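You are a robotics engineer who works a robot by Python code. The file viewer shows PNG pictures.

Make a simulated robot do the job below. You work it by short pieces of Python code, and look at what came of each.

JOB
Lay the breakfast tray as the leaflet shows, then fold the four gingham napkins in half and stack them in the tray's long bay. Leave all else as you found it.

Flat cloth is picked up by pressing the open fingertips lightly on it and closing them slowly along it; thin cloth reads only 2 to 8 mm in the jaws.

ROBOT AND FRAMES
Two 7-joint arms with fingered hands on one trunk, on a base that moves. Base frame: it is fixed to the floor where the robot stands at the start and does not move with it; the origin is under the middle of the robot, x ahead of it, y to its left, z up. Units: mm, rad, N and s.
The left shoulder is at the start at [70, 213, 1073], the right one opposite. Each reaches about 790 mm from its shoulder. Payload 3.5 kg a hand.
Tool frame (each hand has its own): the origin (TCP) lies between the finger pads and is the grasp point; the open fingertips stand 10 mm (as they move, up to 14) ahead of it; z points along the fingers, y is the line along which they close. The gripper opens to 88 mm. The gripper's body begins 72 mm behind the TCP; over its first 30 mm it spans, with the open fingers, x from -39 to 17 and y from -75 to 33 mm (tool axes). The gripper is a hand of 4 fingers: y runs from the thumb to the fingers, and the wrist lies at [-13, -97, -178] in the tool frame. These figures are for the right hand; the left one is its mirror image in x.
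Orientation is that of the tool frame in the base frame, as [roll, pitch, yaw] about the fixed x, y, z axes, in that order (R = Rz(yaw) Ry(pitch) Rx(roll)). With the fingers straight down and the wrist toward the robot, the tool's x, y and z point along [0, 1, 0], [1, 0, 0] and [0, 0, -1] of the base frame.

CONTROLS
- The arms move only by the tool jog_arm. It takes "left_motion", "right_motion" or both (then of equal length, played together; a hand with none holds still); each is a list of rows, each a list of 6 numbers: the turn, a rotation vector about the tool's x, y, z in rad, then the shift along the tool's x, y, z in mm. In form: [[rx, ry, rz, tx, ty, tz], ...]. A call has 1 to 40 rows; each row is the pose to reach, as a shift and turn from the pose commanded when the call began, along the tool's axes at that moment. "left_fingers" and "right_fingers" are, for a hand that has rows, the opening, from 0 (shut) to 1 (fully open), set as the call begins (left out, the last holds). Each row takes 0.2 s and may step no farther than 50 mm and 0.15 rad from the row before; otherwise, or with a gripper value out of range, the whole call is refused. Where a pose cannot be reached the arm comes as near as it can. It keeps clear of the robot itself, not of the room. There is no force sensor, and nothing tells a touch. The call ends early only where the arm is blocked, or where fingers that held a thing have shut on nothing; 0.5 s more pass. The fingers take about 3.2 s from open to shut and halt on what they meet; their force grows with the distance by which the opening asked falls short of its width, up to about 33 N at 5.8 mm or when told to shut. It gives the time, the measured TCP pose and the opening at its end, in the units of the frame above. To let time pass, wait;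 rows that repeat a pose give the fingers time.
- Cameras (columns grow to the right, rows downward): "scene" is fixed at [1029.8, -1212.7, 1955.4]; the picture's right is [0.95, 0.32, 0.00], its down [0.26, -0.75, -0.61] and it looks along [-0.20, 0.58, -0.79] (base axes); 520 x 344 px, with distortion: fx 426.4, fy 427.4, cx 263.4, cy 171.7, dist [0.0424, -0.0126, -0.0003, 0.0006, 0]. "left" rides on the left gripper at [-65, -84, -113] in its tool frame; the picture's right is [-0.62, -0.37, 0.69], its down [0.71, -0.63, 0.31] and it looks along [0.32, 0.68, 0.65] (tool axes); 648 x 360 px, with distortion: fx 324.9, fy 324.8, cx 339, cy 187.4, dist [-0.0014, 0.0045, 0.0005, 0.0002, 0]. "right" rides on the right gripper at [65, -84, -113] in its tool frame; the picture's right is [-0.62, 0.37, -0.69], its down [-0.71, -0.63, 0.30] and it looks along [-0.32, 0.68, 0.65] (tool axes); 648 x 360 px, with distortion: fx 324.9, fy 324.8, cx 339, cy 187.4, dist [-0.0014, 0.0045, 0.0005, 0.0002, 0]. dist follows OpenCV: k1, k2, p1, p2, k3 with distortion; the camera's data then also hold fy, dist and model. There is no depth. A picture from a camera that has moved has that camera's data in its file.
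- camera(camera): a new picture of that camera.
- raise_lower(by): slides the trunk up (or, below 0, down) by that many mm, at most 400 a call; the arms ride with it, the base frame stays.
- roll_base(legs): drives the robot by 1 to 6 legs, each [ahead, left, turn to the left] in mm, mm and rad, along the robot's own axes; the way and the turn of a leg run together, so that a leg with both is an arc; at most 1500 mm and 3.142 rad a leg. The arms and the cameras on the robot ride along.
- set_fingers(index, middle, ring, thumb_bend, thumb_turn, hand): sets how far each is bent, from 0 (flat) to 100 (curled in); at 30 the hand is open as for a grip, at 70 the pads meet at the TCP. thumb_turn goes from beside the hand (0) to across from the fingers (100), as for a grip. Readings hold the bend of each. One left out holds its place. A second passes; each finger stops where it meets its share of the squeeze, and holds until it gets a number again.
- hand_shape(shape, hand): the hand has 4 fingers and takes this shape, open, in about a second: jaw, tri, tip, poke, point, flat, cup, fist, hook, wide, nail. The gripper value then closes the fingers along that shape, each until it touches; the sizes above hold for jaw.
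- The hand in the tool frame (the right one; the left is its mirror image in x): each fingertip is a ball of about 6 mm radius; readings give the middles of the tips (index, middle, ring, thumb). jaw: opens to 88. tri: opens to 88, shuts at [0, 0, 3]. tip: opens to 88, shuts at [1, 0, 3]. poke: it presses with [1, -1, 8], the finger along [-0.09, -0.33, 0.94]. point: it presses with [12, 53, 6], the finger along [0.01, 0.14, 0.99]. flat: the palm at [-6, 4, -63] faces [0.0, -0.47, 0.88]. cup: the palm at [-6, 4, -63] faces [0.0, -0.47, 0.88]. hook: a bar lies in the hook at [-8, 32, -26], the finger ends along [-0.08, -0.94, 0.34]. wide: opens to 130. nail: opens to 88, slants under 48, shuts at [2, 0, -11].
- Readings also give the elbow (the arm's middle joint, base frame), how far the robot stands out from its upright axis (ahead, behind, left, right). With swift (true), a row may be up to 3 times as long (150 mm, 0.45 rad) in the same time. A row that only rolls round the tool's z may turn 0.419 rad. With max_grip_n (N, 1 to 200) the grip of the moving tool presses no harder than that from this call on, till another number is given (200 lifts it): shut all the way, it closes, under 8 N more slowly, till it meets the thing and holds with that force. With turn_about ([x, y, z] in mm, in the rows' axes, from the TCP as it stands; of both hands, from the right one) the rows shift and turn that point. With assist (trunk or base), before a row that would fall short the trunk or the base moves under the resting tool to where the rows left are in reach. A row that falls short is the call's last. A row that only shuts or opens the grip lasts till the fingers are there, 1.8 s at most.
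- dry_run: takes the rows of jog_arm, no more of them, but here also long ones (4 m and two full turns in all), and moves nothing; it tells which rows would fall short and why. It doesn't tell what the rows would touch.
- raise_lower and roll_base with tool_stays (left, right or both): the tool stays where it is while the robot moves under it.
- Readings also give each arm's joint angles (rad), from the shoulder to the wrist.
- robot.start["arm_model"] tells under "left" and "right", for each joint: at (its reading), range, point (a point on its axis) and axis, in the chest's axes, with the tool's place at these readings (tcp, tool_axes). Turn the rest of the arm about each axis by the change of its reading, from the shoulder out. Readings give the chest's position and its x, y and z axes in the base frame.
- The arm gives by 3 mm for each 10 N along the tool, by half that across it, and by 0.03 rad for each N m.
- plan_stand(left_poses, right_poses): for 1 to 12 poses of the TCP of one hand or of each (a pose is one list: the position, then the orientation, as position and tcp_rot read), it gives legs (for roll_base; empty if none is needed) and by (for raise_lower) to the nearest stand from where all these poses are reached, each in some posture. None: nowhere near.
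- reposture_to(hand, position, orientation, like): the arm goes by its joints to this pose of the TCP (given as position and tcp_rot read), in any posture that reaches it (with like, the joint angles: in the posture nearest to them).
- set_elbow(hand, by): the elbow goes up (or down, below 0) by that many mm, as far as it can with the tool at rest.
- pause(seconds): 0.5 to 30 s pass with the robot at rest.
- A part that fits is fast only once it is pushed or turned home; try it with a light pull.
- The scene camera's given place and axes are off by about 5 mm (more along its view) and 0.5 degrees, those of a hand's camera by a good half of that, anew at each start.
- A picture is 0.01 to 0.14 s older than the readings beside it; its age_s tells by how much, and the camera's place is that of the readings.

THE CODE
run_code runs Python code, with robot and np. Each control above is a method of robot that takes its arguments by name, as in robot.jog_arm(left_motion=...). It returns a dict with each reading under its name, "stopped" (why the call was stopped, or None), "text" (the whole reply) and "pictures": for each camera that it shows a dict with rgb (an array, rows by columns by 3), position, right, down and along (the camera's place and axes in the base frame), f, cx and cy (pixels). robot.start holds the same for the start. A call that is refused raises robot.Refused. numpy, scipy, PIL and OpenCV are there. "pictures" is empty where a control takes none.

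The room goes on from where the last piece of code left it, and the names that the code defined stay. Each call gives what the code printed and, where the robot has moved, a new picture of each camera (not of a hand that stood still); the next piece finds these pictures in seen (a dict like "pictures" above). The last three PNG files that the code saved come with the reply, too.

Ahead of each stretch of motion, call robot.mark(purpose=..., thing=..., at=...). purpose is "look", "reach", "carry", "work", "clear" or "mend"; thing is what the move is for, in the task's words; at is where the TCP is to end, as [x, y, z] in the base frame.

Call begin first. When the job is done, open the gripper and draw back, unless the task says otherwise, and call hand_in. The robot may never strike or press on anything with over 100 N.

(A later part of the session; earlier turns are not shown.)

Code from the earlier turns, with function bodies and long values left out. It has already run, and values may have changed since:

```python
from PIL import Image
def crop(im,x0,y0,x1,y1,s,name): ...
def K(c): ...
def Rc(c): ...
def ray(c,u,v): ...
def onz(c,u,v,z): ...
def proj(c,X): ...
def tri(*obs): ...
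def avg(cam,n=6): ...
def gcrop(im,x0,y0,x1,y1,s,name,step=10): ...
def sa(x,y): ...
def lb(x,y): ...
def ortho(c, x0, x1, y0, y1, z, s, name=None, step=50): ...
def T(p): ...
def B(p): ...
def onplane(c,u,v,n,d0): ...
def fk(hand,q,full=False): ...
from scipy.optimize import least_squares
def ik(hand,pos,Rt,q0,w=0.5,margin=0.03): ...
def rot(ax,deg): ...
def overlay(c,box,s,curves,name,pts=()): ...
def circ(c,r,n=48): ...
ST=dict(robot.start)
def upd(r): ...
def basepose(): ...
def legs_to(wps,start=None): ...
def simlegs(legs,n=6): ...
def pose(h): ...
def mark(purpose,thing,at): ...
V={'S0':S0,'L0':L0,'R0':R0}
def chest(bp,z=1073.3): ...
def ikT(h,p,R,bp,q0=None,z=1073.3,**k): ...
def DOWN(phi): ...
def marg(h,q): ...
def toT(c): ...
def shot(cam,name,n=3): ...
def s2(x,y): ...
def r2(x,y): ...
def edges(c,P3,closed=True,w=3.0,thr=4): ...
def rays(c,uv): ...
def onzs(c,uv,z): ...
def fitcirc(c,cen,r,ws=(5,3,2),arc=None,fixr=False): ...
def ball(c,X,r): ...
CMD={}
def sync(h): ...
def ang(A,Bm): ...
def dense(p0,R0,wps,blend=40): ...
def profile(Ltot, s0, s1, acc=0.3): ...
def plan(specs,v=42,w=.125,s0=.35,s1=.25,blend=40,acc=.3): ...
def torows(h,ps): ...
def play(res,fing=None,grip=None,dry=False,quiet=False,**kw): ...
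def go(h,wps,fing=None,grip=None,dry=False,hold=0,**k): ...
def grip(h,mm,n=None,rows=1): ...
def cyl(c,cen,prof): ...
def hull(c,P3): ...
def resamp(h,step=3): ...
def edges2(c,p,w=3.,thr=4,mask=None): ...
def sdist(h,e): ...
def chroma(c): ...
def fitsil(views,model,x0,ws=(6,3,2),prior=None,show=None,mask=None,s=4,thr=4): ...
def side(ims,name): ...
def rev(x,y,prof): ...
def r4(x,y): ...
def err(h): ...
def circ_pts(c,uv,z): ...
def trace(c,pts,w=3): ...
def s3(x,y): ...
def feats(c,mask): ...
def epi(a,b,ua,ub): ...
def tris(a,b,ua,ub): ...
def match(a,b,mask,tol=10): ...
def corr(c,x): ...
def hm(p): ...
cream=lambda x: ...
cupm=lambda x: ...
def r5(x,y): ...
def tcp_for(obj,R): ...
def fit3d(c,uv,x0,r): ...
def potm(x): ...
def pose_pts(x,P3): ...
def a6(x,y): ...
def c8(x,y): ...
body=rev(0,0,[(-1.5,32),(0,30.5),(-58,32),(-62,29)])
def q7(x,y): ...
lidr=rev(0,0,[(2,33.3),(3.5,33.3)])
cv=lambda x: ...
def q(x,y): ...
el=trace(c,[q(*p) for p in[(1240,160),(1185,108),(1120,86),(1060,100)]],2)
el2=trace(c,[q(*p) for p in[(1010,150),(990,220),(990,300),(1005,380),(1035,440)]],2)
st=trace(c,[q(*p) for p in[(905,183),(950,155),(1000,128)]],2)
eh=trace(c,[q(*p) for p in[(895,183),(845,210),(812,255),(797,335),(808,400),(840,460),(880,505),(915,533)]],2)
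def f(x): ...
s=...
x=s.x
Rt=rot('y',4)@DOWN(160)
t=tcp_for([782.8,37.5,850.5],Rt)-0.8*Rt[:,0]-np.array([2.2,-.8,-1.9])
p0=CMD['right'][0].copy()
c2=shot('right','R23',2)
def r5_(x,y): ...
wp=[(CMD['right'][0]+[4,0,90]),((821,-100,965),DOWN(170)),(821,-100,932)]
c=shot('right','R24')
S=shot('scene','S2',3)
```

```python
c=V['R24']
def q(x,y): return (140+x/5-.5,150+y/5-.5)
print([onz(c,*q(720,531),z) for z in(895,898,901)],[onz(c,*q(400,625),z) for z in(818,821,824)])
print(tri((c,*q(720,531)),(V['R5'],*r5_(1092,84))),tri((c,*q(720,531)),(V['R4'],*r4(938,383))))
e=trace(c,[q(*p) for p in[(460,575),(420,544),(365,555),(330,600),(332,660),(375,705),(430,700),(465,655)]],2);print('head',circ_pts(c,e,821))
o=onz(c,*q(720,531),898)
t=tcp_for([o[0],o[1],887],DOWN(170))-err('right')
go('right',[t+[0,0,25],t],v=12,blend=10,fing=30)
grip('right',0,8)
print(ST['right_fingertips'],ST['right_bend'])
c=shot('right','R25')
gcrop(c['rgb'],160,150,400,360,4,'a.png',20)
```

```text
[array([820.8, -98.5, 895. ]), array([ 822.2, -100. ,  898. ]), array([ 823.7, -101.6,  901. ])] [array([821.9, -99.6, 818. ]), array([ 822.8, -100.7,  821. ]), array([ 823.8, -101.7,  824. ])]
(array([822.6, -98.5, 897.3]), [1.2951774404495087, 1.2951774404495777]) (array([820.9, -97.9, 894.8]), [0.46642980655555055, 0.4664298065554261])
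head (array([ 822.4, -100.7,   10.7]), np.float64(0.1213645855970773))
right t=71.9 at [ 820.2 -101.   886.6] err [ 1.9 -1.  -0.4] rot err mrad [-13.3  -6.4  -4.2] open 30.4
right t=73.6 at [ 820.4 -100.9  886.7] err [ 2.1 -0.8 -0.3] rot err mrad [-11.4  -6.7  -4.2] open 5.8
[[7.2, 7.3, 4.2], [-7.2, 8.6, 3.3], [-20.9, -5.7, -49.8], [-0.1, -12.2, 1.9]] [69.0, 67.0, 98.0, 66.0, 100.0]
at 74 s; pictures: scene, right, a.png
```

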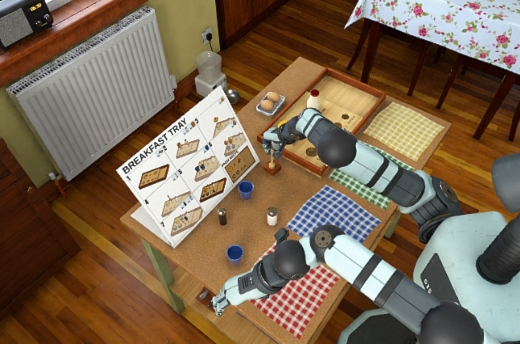

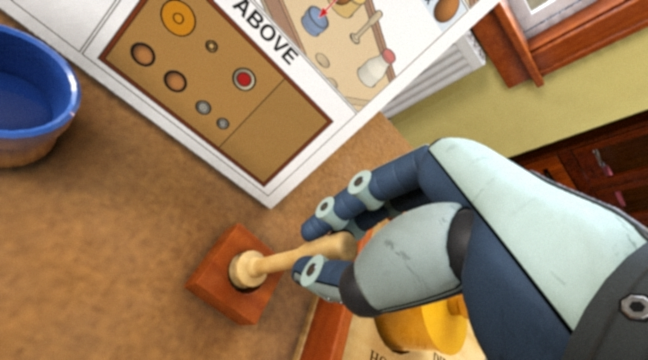

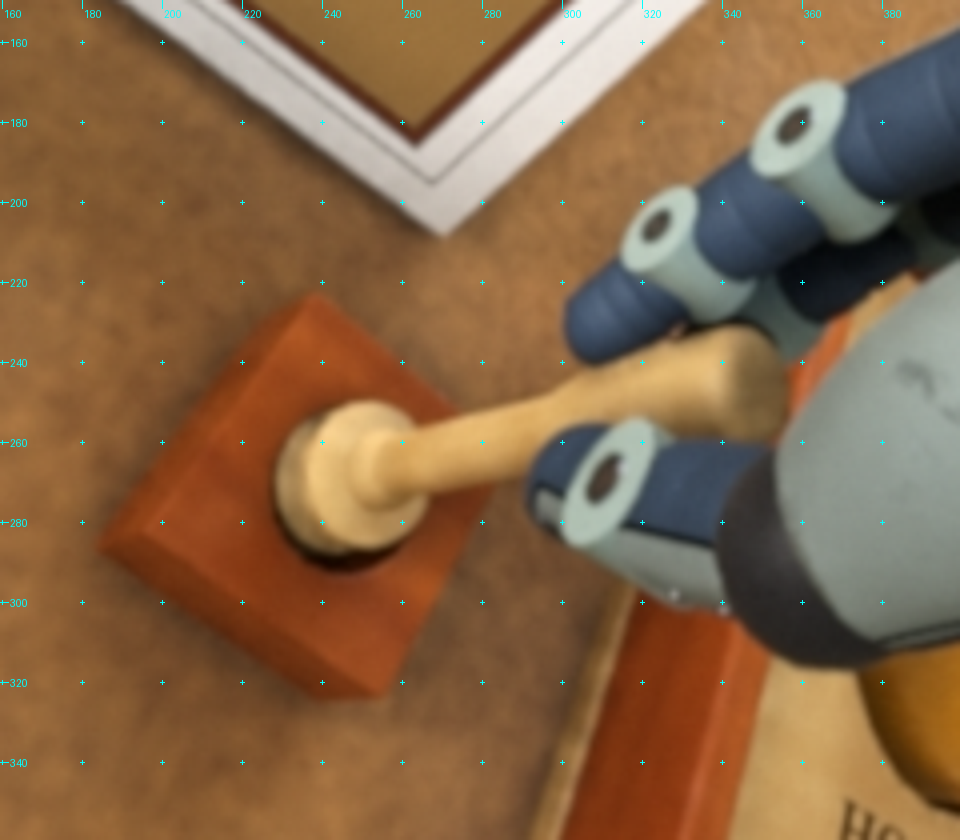

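```python
mark('carry','honey dipper',[777,116,893])
p0=CMD['right'][0].copy()
wp=[p0+[0,0,62],((870,10,955),DOWN(165)),((800,116,950),DOWN(160)),(776,116,940),(776,116,924)]
go('right',wp,blend=[25,60,20,8],s0=.15,acc=.2)
c=shot('right','R26')
gcrop(c['rgb'],120,150,400,360,4,'a.png',20)
```

```text
right t=76.4 at [777.5 116.5 921.2] err [ 1.5  0.5 -2.8] rot err mrad [-7.6 -6.4  2.3] open 7.4
at 76 s; pictures: scene, right, a.png
```

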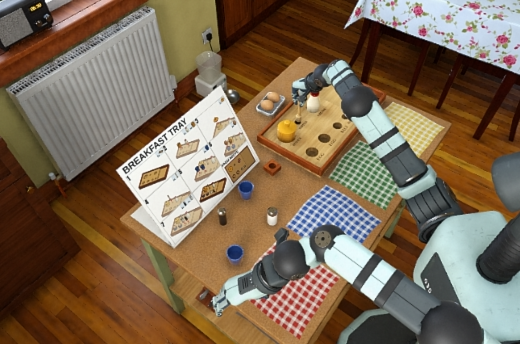

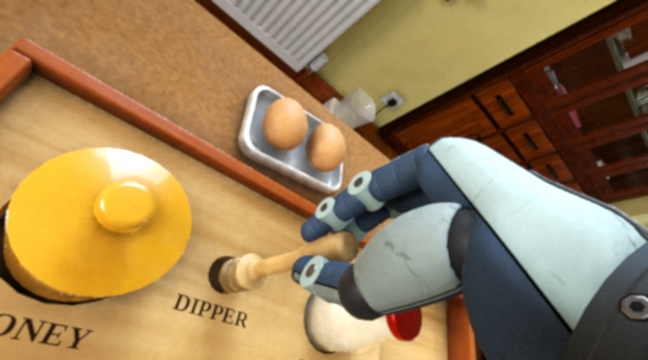

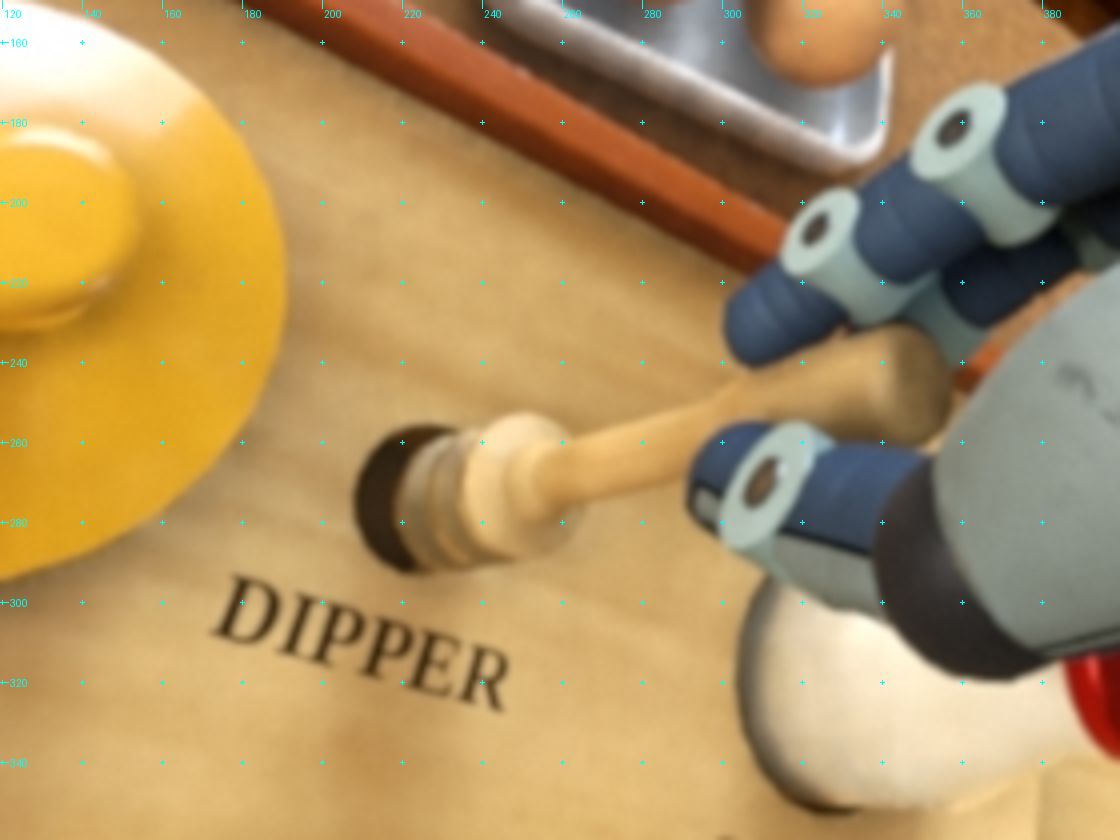

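```python
c=V['R26']
def q(x,y): return (120+x/4-.5,150+y/4-.5)
eh=trace(c,[q(*p) for p in[(455,427),(420,424),(380,442),(357,480),(357,520),(380,558),(412,574)]],2)
ec=trace(c,[q(*p) for p in[(765,580),(745,625),(738,680),(750,740),(780,785),(820,812),(850,812)]],2)
for z in(818,821,824): print(z,circ_pts(c,eh,z),circ_pts(c,ec,z))
et=trace(c,[q(*p) for p in[(565,432),(530,412),(490,425),(465,465),(467,515),(495,553),(535,558),(570,535)]],1.5)
eb=trace(c,[q(*p) for p in[(440,440),(410,462),(395,500),(400,535),(420,565)]],1.5)
for z in(853,856):print('head top',z,circ_pts(c,et,z))
for z in(830,833,836):print('head bottom',z,circ_pts(c,eb,z))
dm=lambda x:[rev(x[0],x[1],[(x[2],10.5),(x[3],10.5)])]
overlay(c,(195,235,285,310),10,[circ([779,116,z],10.5) for z in(855.5,845,833)]+[circ([777,116,821],12.3)],'a.png')
```

```text
818 (array([777. , 118. ,  12.5]), np.float64(0.0380445574095738)) (array([782.8, 214.9,  26.8]), np.float64(0.07258969380054658))
821 (array([777.8, 116.7,  12.3]), np.float64(0.03753920139851452)) (array([783.5, 212.4,  26.4]), np.float64(0.07146204878786833))
824 (array([778.5, 115.5,  12.1]), np.float64(0.037033182518127816)) (array([784.2, 209.8,  26. ]), np.float64(0.07033895076659746))
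head top 853 (array([779.4, 118.3,  10.7]), np.float64(0.16105142522737825))
head top 856 (array([780.3, 116.8,  10.6]), np.float64(0.15918596424252485))
head bottom 830 (array([779. , 119.5,  11.6]), np.float64(0.12103620468624765))
head bottom 833 (array([779.8, 118.2,  11.5]), np.float64(0.11831749078937559))
head bottom 836 (array([780.6, 116.9,  11.3]), np.float64(0.11563225389301213))
at 76 s; pictures: a.png
```

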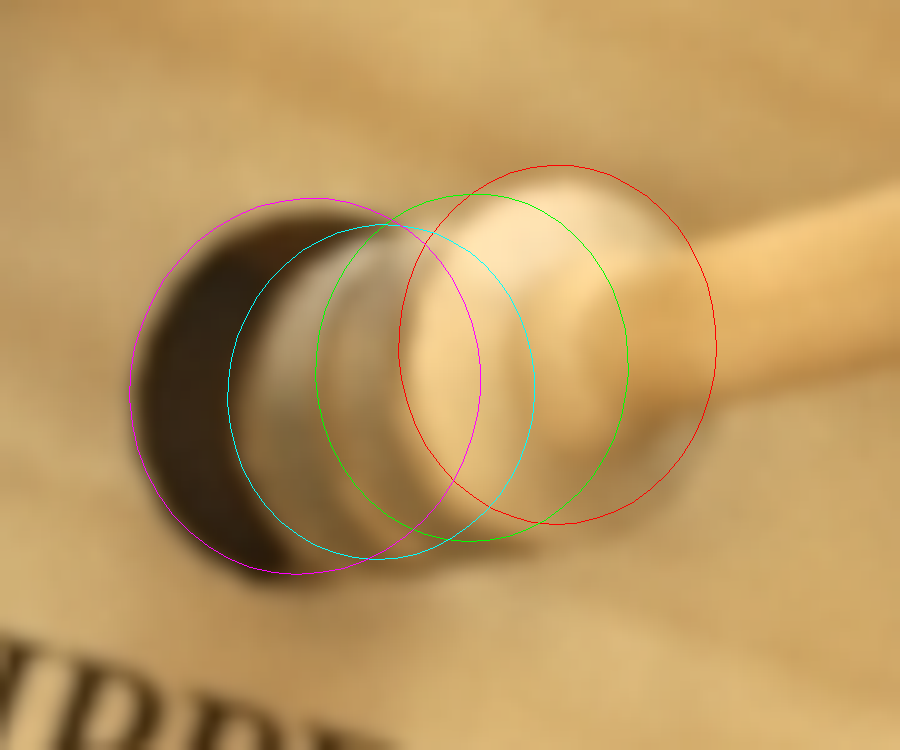

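```python
p0=CMD['right'][0].copy()
go('right',[p0+[-2.5,-0.2,-6],p0+[-2.5,-0.2,-30]],v=8,blend=4)
c=shot('right','R27')
gcrop(c['rgb'],190,200,380,330,5,'a.png',20)
```

```text
right t=78.2 at [775.2 115.9 891.5] err [ 1.7  0.1 -2.5] rot err mrad [-7.6 -6.4  2.3] open 7.4
at 78 s; pictures: scene, right, a.png
```

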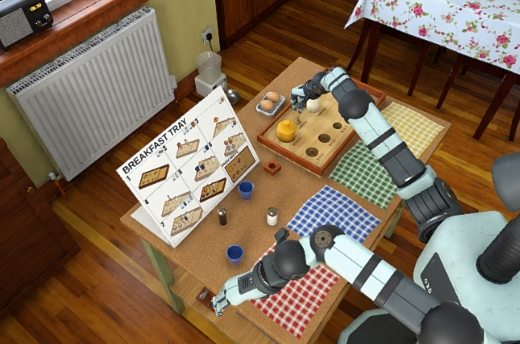

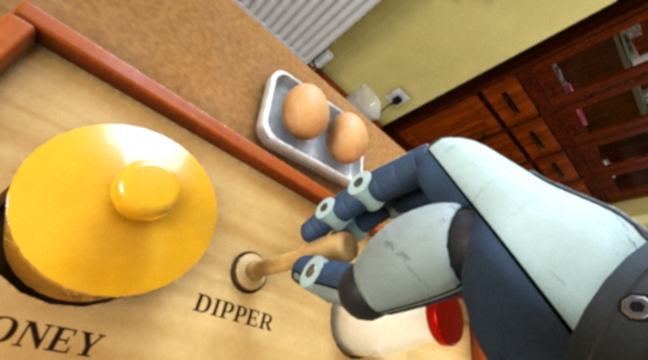

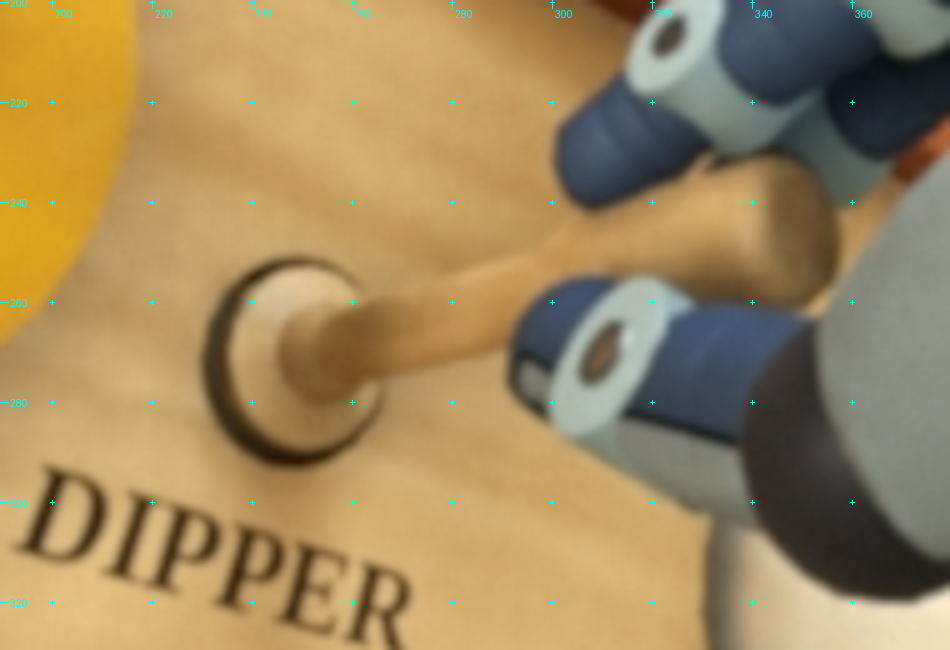

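```python
go('right',[CMD['right'][0]+[0,0,-2.5]],v=8)
mark('clear','honey dipper',[775,116,950])
grip('right',45)
mark('reach','egg cup',[819,-237,836])
wp=[(775,116,965),((820,-100,965),DOWN(170)),((817,-237,940),DOWN(180)),(817,-237,882)]
go('right',wp,blend=[35,100,40],fing=72,v=46)
c=shot('right','R28');S=shot('scene','S2',3)
gcrop(c['rgb'],120,150,400,360,4,'a.png',20)
gcrop(S['rgb'],255,80,335,160,10,'b.png',10)
```

```text
right t=78.8 at [774.9 115.3 890.1] err [ 1.4 -0.5 -1.4] rot err mrad [-6.9 -4.5  2.3] open 7.4
right t=80.4 at [775.4 115.5 888.9] err [ 1.9 -0.3 -2.6] rot err mrad [-7.6 -6.4  2.3] open 44.5
right t=83.5 at [ 819.9 -237.6  882.4] err [ 2.9 -0.6  0.4] rot err mrad [-9.  -5.6  0.3] open 72.3
at 83 s; pictures: scene, right, a.png, b.png
```

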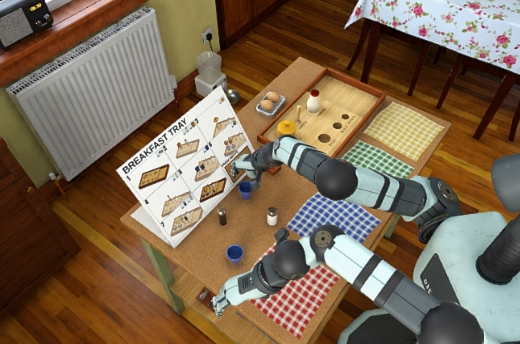

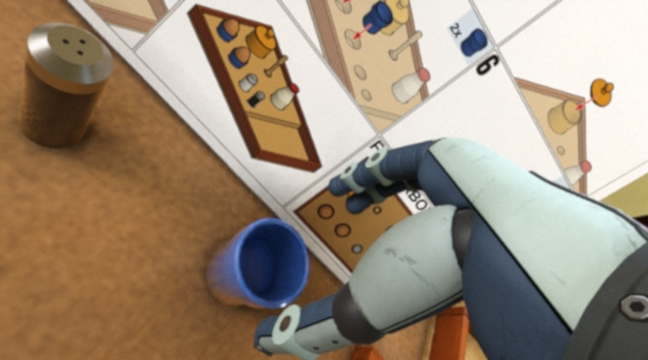

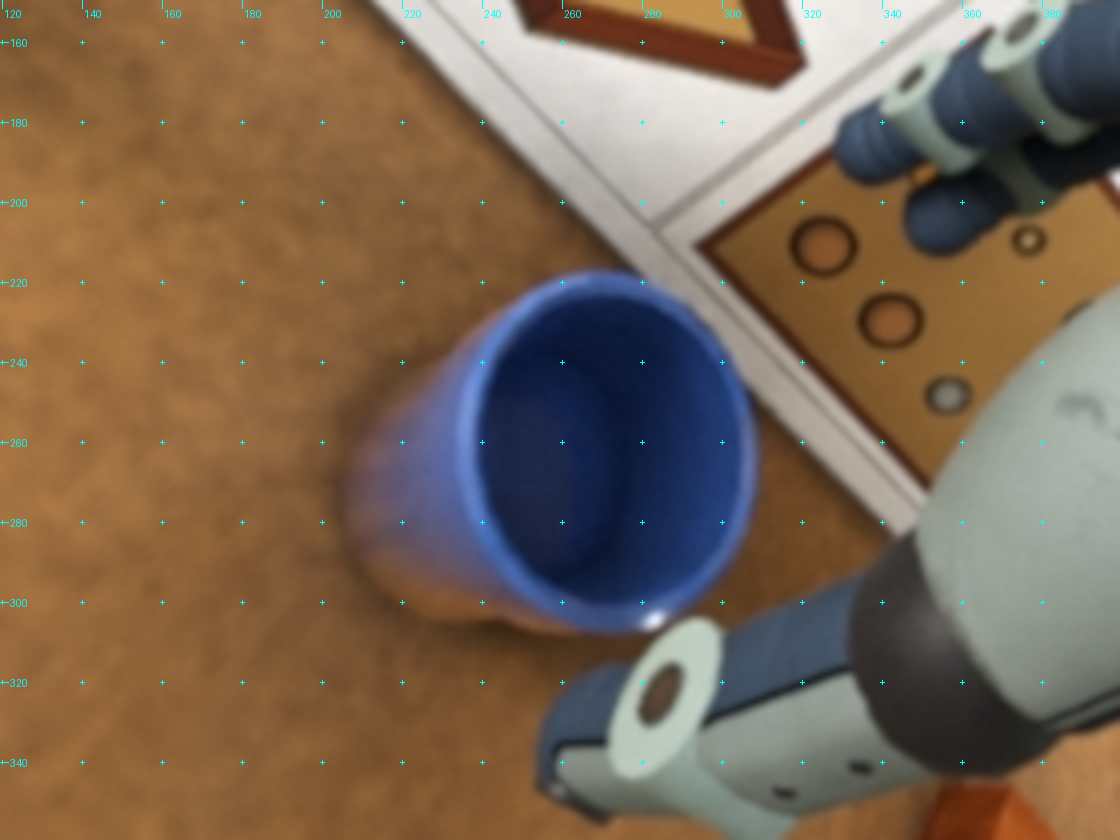

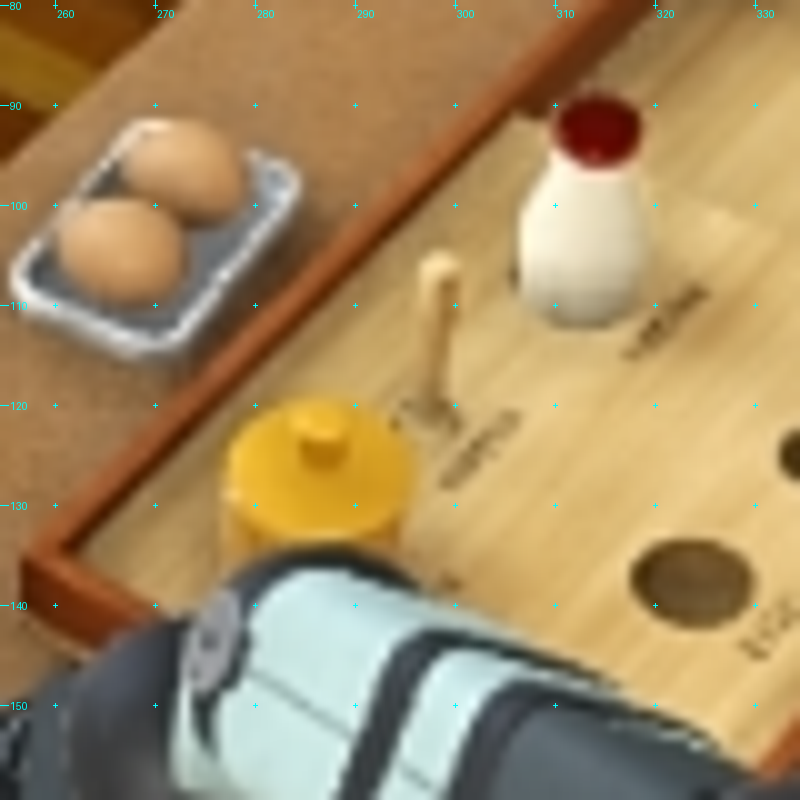

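```python
c=V['R28']
def q(x,y): return (120+x/4-.5,150+y/4-.5)
ei=trace(c,[q(*p) for p in[(600,294),(530,315),(487,385),(477,460),(492,535),(540,590),(610,606),(680,585),(725,525),(743,450),(725,370),(670,312)]],1.5)
eo=trace(c,[q(*p) for p in[(530,293),(600,270),(670,288),(730,355),(757,450),(742,535),(700,598)]],2)
eb=trace(c,[q(*p) for p in[(400,380),(362,430),(347,490),(358,550),(395,600),(445,620)]],3)
for z in(838,841,844): print(z,circ_pts(c,ei,z),circ_pts(c,eo,z))
for z in(796,798): print(z,circ_pts(c,eb,z))
print(fit3d(c,ei,[819,-237,841],21.5))
overlay(c,(190,200,330,330),8,[circ([819.5,-237.5,z],r) for z,r in((841,25),(841,21.6),(796,19),(815,17),(820,20))],'a.png')
gcrop(V['R25']['rgb'],0,20,100,180,6,'b.png',20)
```

```text
838 (array([ 818.3, -237. ,   21.7]), np.float64(0.1235510145039207)) (array([ 818.2, -237.1,   24.6]), np.float64(0.10604155802055892))
841 (array([ 819.9, -238.2,   21.3]), np.float64(0.11929107936369476)) (array([ 819.8, -238.3,   24.2]), np.float64(0.10431871126835546))
844 (array([ 821.5, -239.5,   20.9]), np.float64(0.1170262567002176)) (array([ 821.4, -239.5,   23.7]), np.float64(0.10258356224820453))
796 (array([ 820.8, -237.7,   18.6]), np.float64(0.1768510753195578))
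798 (array([ 821.6, -238.4,   18.5]), np.float64(0.17517532194916896))
[ 819.5 -238.1  840.6   -2.4   -0.1]
at 83 s; pictures: a.png, b.png
```

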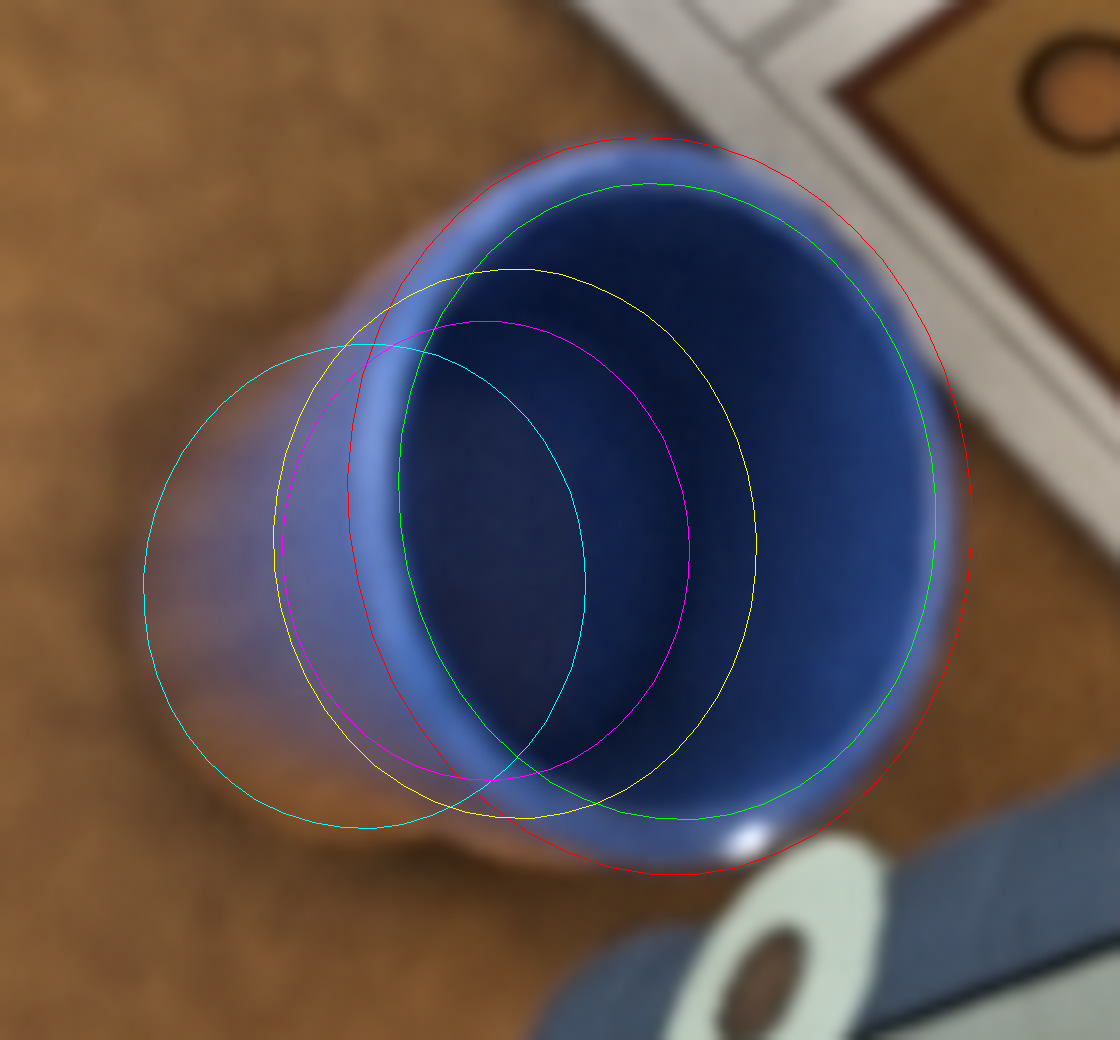

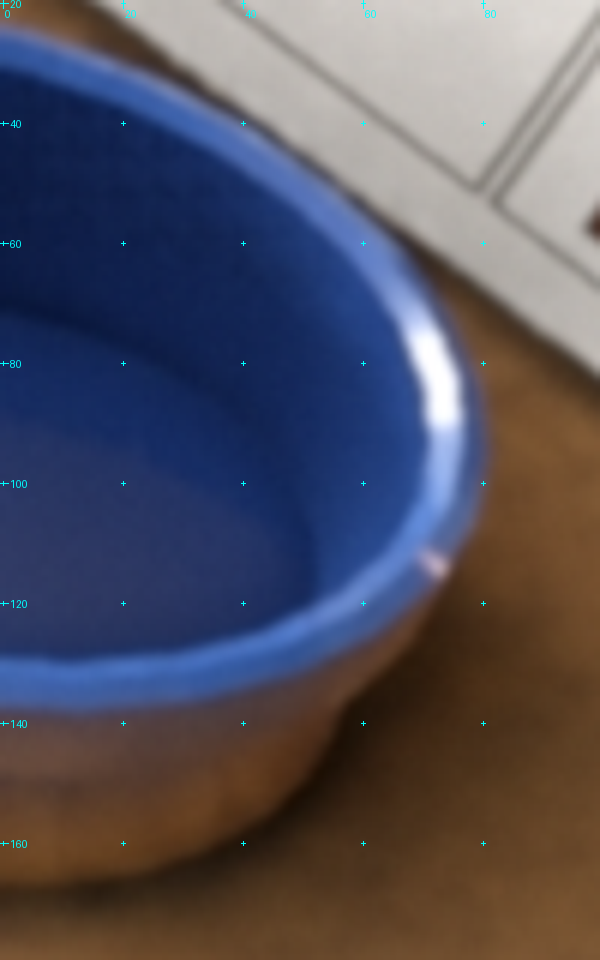

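```python
t=tcp_for([819.9,-238.2,836],DOWN(180))-err('right')
go('right',[t+[0,0,25],t],v=20,blend=10)
grip('right',25,9)
print(ST['right_fingertips'],ST['right_bend'])
c=shot('right','R29',2)
gcrop(c['rgb'],200,150,420,360,4,'a.png',20)
```

```text
right t=84.7 at [ 818.  -239.6  836.4] err [ 2.4 -1.8  0.8] rot err mrad [-10.   -5.6  -1.7] open 72.3
right t=86.4 at [ 818.  -239.4  836.4] err [ 2.5 -1.5  0.8] rot err mrad [-10.   -5.6  -1.7] open 35.8
[[8.7, 22.6, 4.4], [-6.2, 24.1, 4.3], [-21.0, -5.6, -51.5], [0.4, -27.0, 3.7]] [54.0, 53.0, 99.0, 52.0, 100.0]
at 86 s; pictures: scene, right, a.png
```

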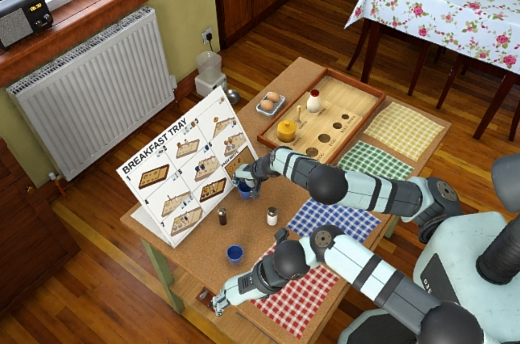

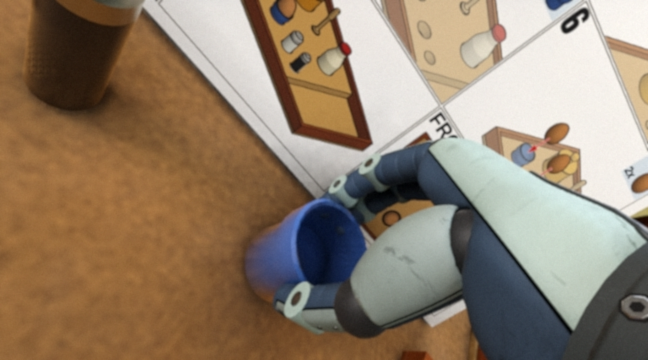

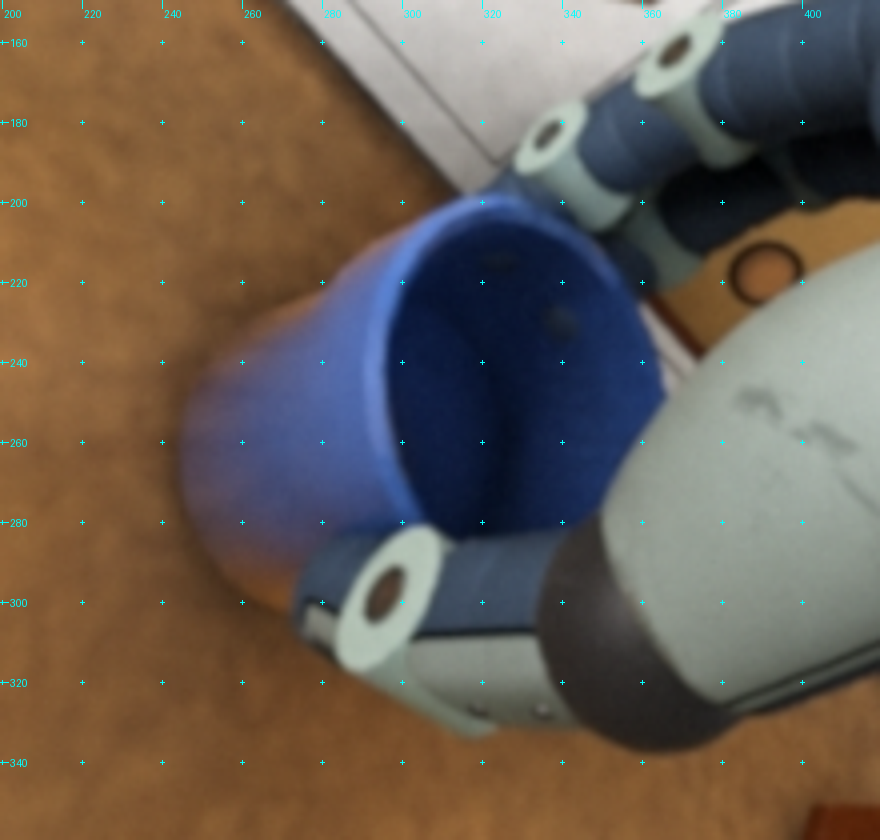

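```python
mark('carry','egg cup',[899,105,845])
p0=CMD['right'][0].copy()
wp=[p0+[3,0,65],((885,-60,910),DOWN(170)),((896,105,905),DOWN(160)),(896,105,878)]
go('right',wp,blend=[40,80,20])
c=shot('right','R30')
gcrop(c['rgb'],0,100,400,360,3,'a.png',20)
```

```text
right t=89.5 at [898.1 105.  876.3] err [ 2.1  0.  -1.7] rot err mrad [-8.8 -3.8  0.3] open 35.5
at 90 s; pictures: scene, right, a.png
```

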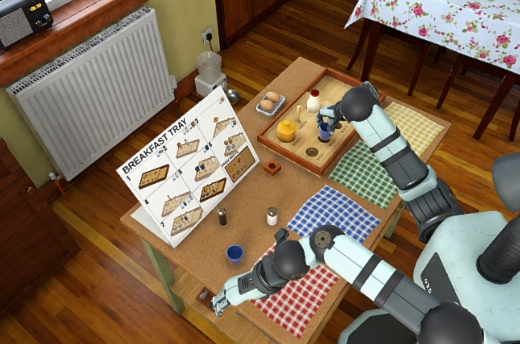

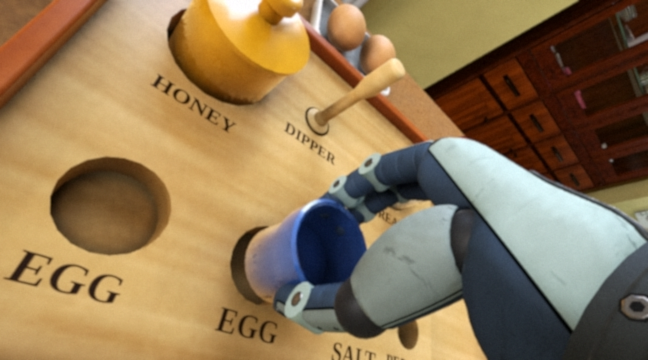

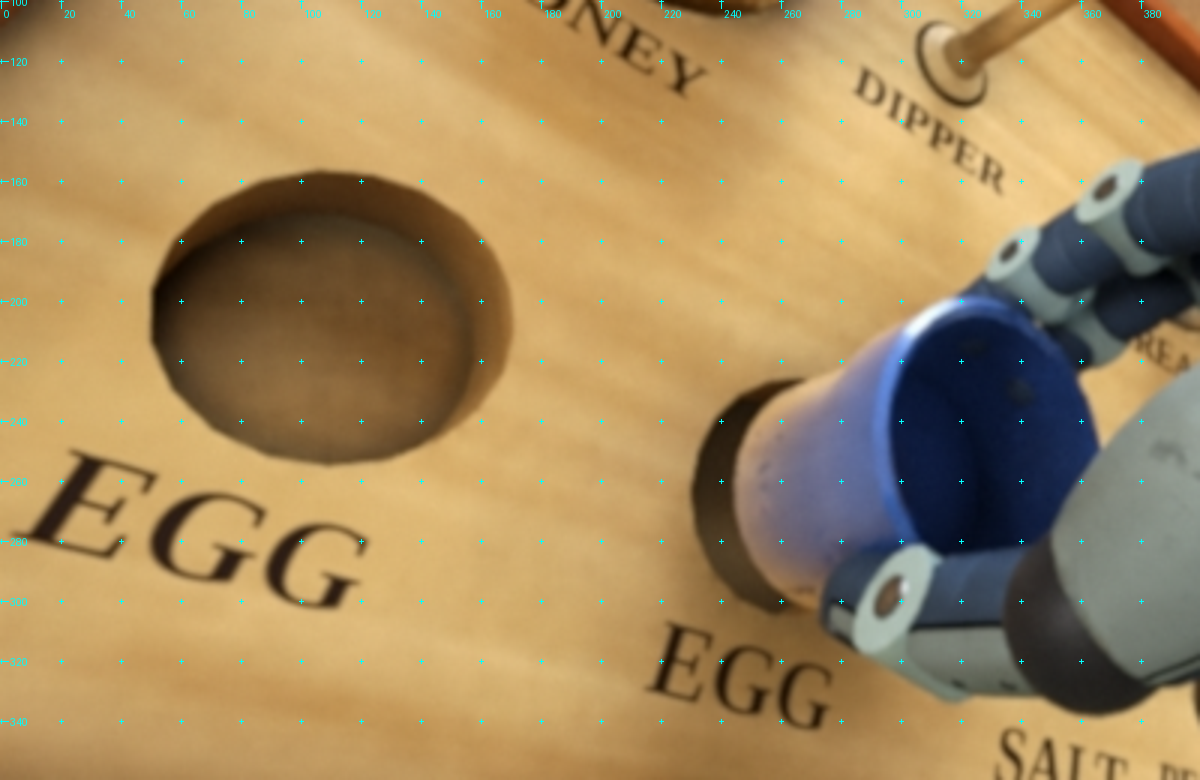

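```python
c=V['R30']
def q(x,y): return (x/3-.5,100+y/3-.5)
e1=trace(c,[q(*p) for p in[(152,310),(180,240),(260,183),(340,171),(430,192),(495,255),(513,325),(480,400),(400,455),(320,464),(230,438),(170,380)]],2)
e2=trace(c,[q(*p) for p in[(805,380),(760,385),(712,425),(693,490),(705,555),(745,600),(780,613)]],2)
for z in(818,821,824): print(z,circ_pts(c,e1,z),circ_pts(c,e2,z))
eb=trace(c,[q(*p) for p in[(790,392),(755,420),(736,480),(745,540),(780,590),(810,608)]],1.5)
for z in(833,836,839): print('foot',z,circ_pts(c,eb,z))
er=trace(c,[q(*p) for p in[(915,530),(893,470),(892,400),(912,345),(960,316),(1010,322),(1055,360)]],1.5)
for z in(879,882): print('rim',z,circ_pts(c,er,z))
```

```text
818 (array([895.1,  26.6,  23.2]), np.float64(0.060204219025322914)) (array([895.9, 110.2,  23.3]), np.float64(0.08699265159586744))
821 (array([896.1,  26.5,  22.8]), np.float64(0.05920848107527199)) (array([897. , 108.6,  22.8]), np.float64(0.0855160581011134))
824 (array([897.1,  26.3,  22.4]), np.float64(0.05821116115094149)) (array([898. , 107. ,  22.4]), np.float64(0.08403770267830168))
foot 833 (array([897.8, 109.5,  21.6]), np.float64(0.03462626172409955))
foot 836 (array([898.9, 107.7,  21.2]), np.float64(0.03395993152506627))
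foot 839 (array([900. , 106. ,  20.8]), np.float64(0.03329377538657141))
rim 879 (array([898.3, 108.1,  21. ]), np.float64(0.08516095164292992))
rim 882 (array([899.8, 105.7,  20.4]), np.float64(0.08307610106776053))
at 90 s; pictures: none, as the robot has not moved
```

```python
p0=CMD['right'][0].copy()
go('right',[p0+[-1.4,0.3,-6],p0+[-1.4,0.3,-31.5]],v=9,blend=4)
c=shot('right','R31',2)
gcrop(c['rgb'],200,170,420,360,4,'a.png',20)
```

```text
right t=91.0 at [896.9 104.  846.4] err [ 2.3 -1.3 -0.1] rot err mrad [-8.1 -1.9  0.3] open 35.5
at 91 s; pictures: scene, right, a.png
```

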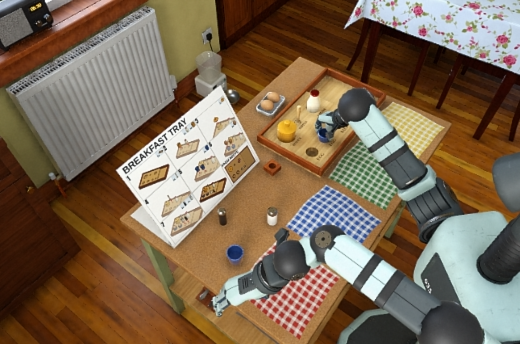

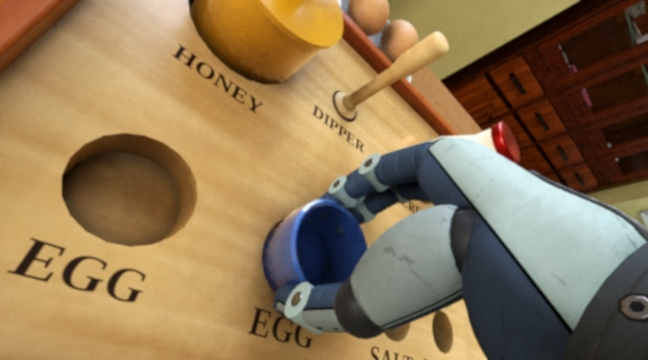

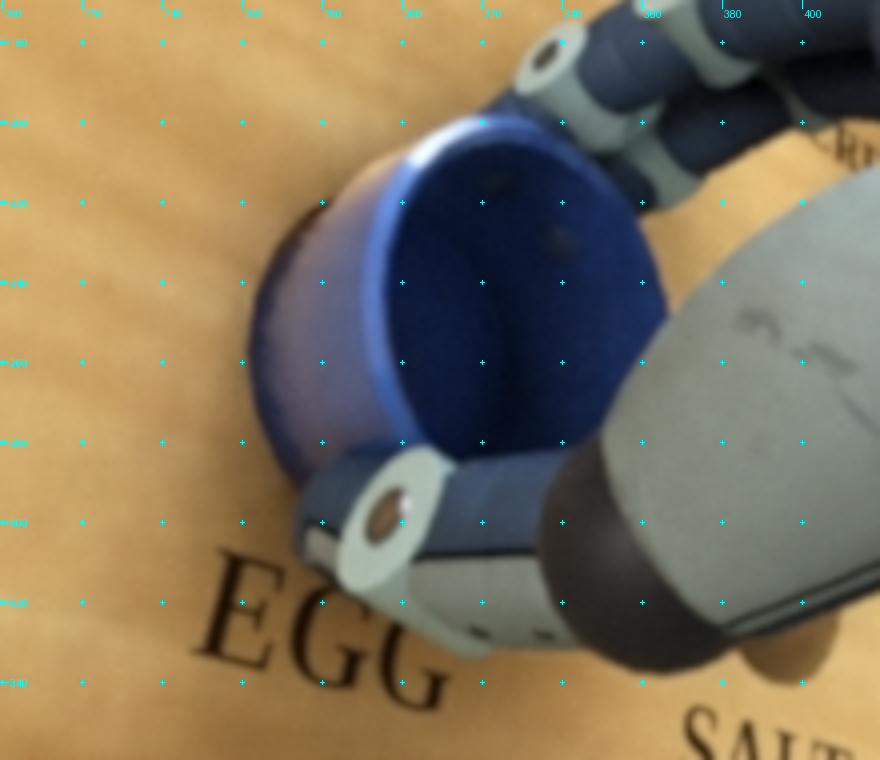

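```python
mark('clear','egg cup',[895,105,920])
grip('right',70)
mark('reach','second egg cup',[935,-437,836])
p0=CMD['right'][0].copy()
wp=[p0+[0,0,80],((900,-200,945),DOWN(185)),((933,-437,935),DOWN(205)),(933,-437,880)]
go('right',wp,blend=[45,100,45],v=46,dry=True)
go('right',wp,blend=[45,100,45],v=46)
c=shot('right','R32')
gcrop(c['rgb'],120,150,400,360,4,'a.png',20)
```

```text
right t=92.6 at [896.7 104.4 845.2] err [ 2.1 -0.9 -1.3] rot err mrad [-10.7  -3.1  -1.7] open 72.2
17 rows: every row is in reach
right fingertips at the last pose, as now bent (base frame): [[722.0, -712.0, 879.0], [719.0, -697.0, 879.0], [764.0, -676.0, 930.0], [802.0, -693.0, 880.0]]
right t=96.8 at [ 936.  -437.5  882.8] err [ 3.  -0.5  2.8] rot err mrad [-10.3 -11.   -2.1] open 72.6
at 97 s; pictures: scene, right, a.png
```

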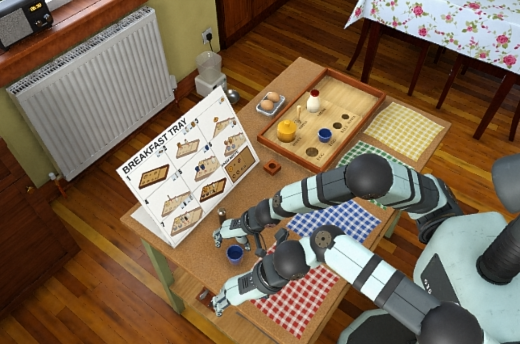

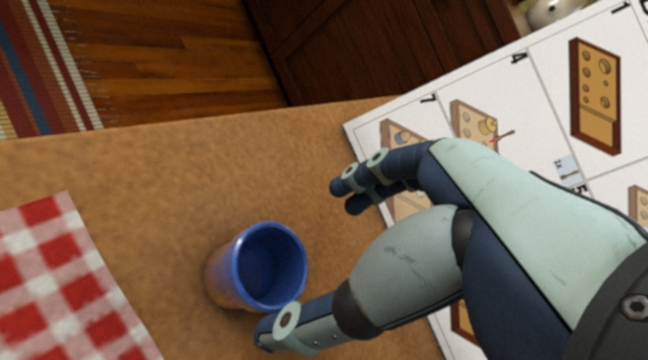

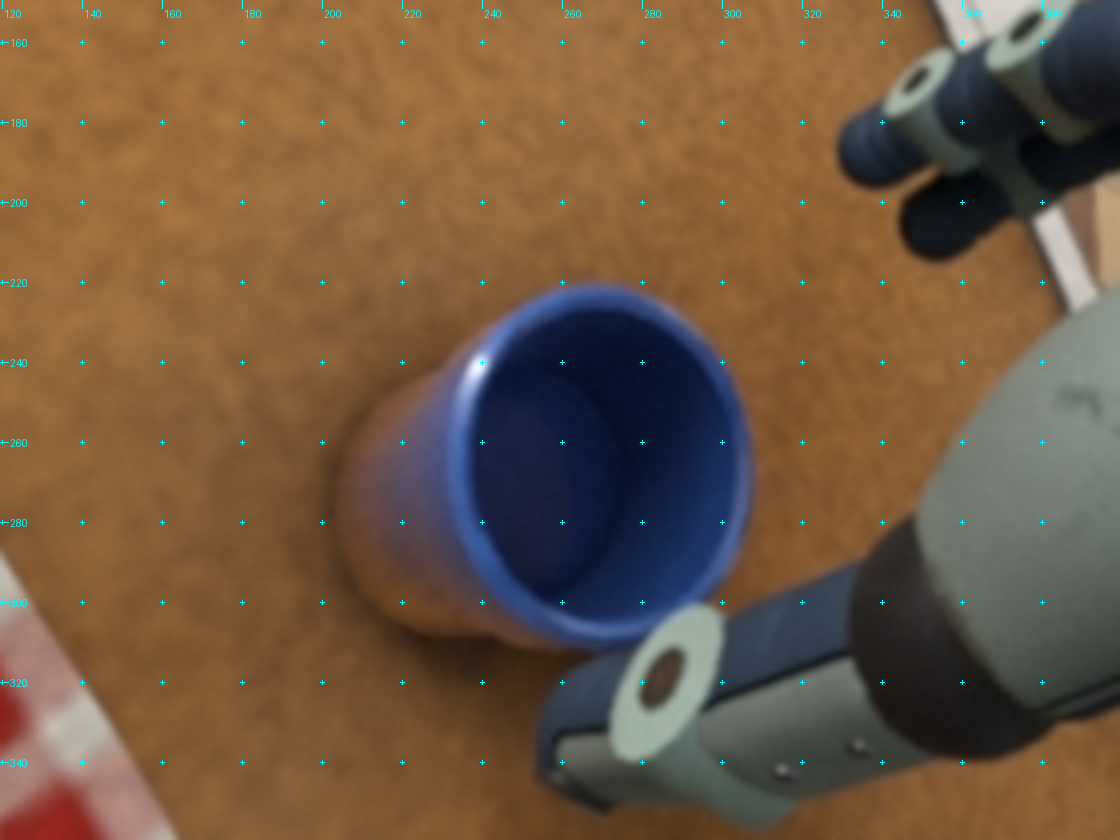

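```python
c=V['R32']
def q(x,y): return (120+x/4-.5,150+y/4-.5)
eo=trace(c,[q(*p) for p in[(520,308),(595,284),(670,302),(728,370),(753,460),(738,545),(710,590)]],2)
ei=trace(c,[q(*p) for p in[(600,307),(525,330),(482,400),(472,475),(487,550),(535,605),(600,622)]],1.5)
for z in(838,841,844): print(z,circ_pts(c,ei,z),circ_pts(c,eo,z))
o=circ_pts(c,eo,842)[0]
t=tcp_for([o[0],o[1],837],DOWN(205))-err('right')+[.3,.8,0]
go('right',[t+[0,0,25],t],v=20,blend=10)
grip('right',25,8)
print(ST['right_fingertips'],ST['right_bend'])
c=shot('right','R33',2)
if 30<ST['right_opening']<48:
    mark('carry','second egg cup',[896,26,846])
    p0=CMD['right'][0].copy()
    wp=[p0+[0,0,95],((900,-150,935),DOWN(180)),((894,25,920),DOWN(160)),(894,25,878)]
    go('right',wp,blend=[50,80,25])
    c=shot('right','R34')
gcrop(c['rgb'],100,100,450,360,3,'a.png',20)
```

```text
838 (array([ 936. , -436.1,   21.5]), np.float64(0.08871424809147754)) (array([ 935.9, -436.4,   24.8]), np.float64(0.17165319184667993))
841 (array([ 938. , -436.6,   21.1]), np.float64(0.08779026379746568)) (array([ 937.8, -436.8,   24.3]), np.float64(0.16848227487905376))
844 (array([ 939.9, -437. ,   20.7]), np.float64(0.08663014509190248)) (array([ 939.7, -437.2,   23.9]), np.float64(0.1653067329595359))
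right t=98.4 at [ 937.5 -437.   837.8] err [ 2.9 -0.5  3.6] rot err mrad [-12.1 -11.8  -2.1] open 72.6
right t=100.1 at [ 937.4 -437.   837.7] err [ 2.8 -0.5  3.5] rot err mrad [-12.1 -11.8  -2.1] open 37.4
[[6.9, 22.5, 3.3], [-6.4, 22.7, 3.8], [-20.6, -6.2, -51.4], [0.0, -28.4, 2.7]] [54.0, 55.0, 98.0, 52.0, 100.0]
right t=104.0 at [896.8  25.1 876.7] err [ 2.8  0.1 -1.3] rot err mrad [-5.7 -3.9 -1.7] open 37.3
at 104 s; pictures: scene, right, a.png
```

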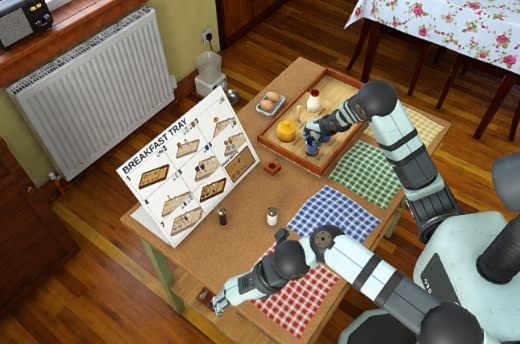

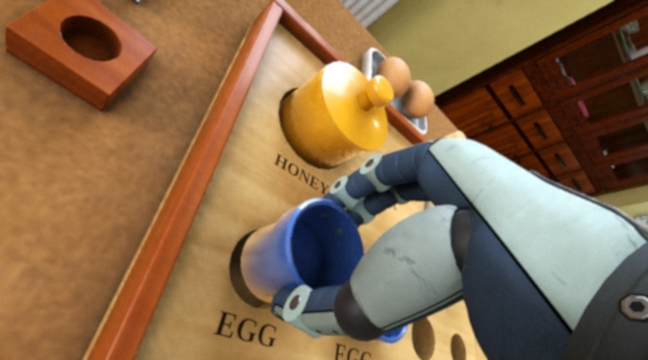

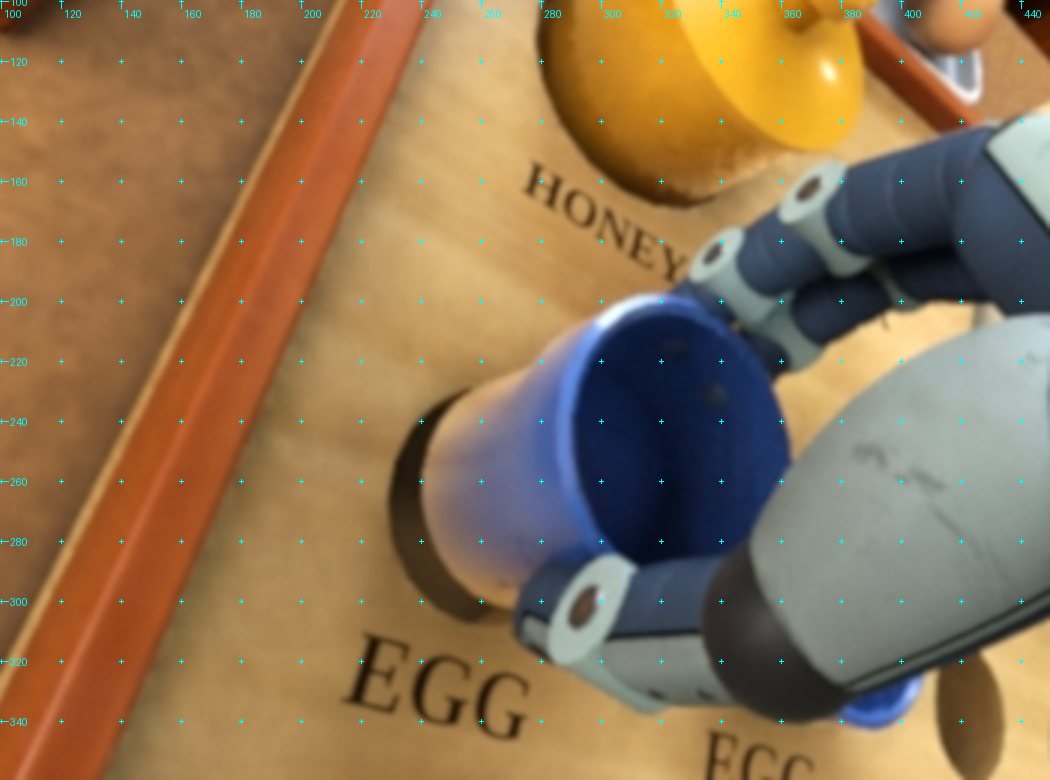

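```python
c=V['R34']
def q(x,y): return (100+x/3-.5,100+y/3-.5)
e2=trace(c,[q(*p) for p in[(465,392),(425,412),(396,455),(389,510),(404,565),(438,605),(475,621)]],2)
eb=trace(c,[q(*p) for p in[(465,398),(436,430),(422,480),(430,535),(460,582),(505,608)]],1.5)
h=circ_pts(c,e2,823.5)[0];f_=circ_pts(c,eb,836.5)[0];print(h,f_)
d=h[:2]-f_[:2];print(d)
if np.linalg.norm(d)<5:
    p0=CMD['right'][0].copy()
    go('right',[p0+[d[0],d[1]+.5,-6],p0+[d[0],d[1]+.5,-31]],v=9,blend=4)
    c=shot('right','R35',2)
    gcrop(c['rgb'],200,170,420,360,4,'a.png',20)
```

```text
[898.1  27.5  22.4] [898.2  25.3  20.8]
[-0.   2.2]
right t=105.4 at [896.3  26.8 847.2] err [ 2.4 -0.9  0.2] rot err mrad [-5.7 -3.9 -3.7] open 37.1
at 105 s; pictures: scene, right, a.png
```

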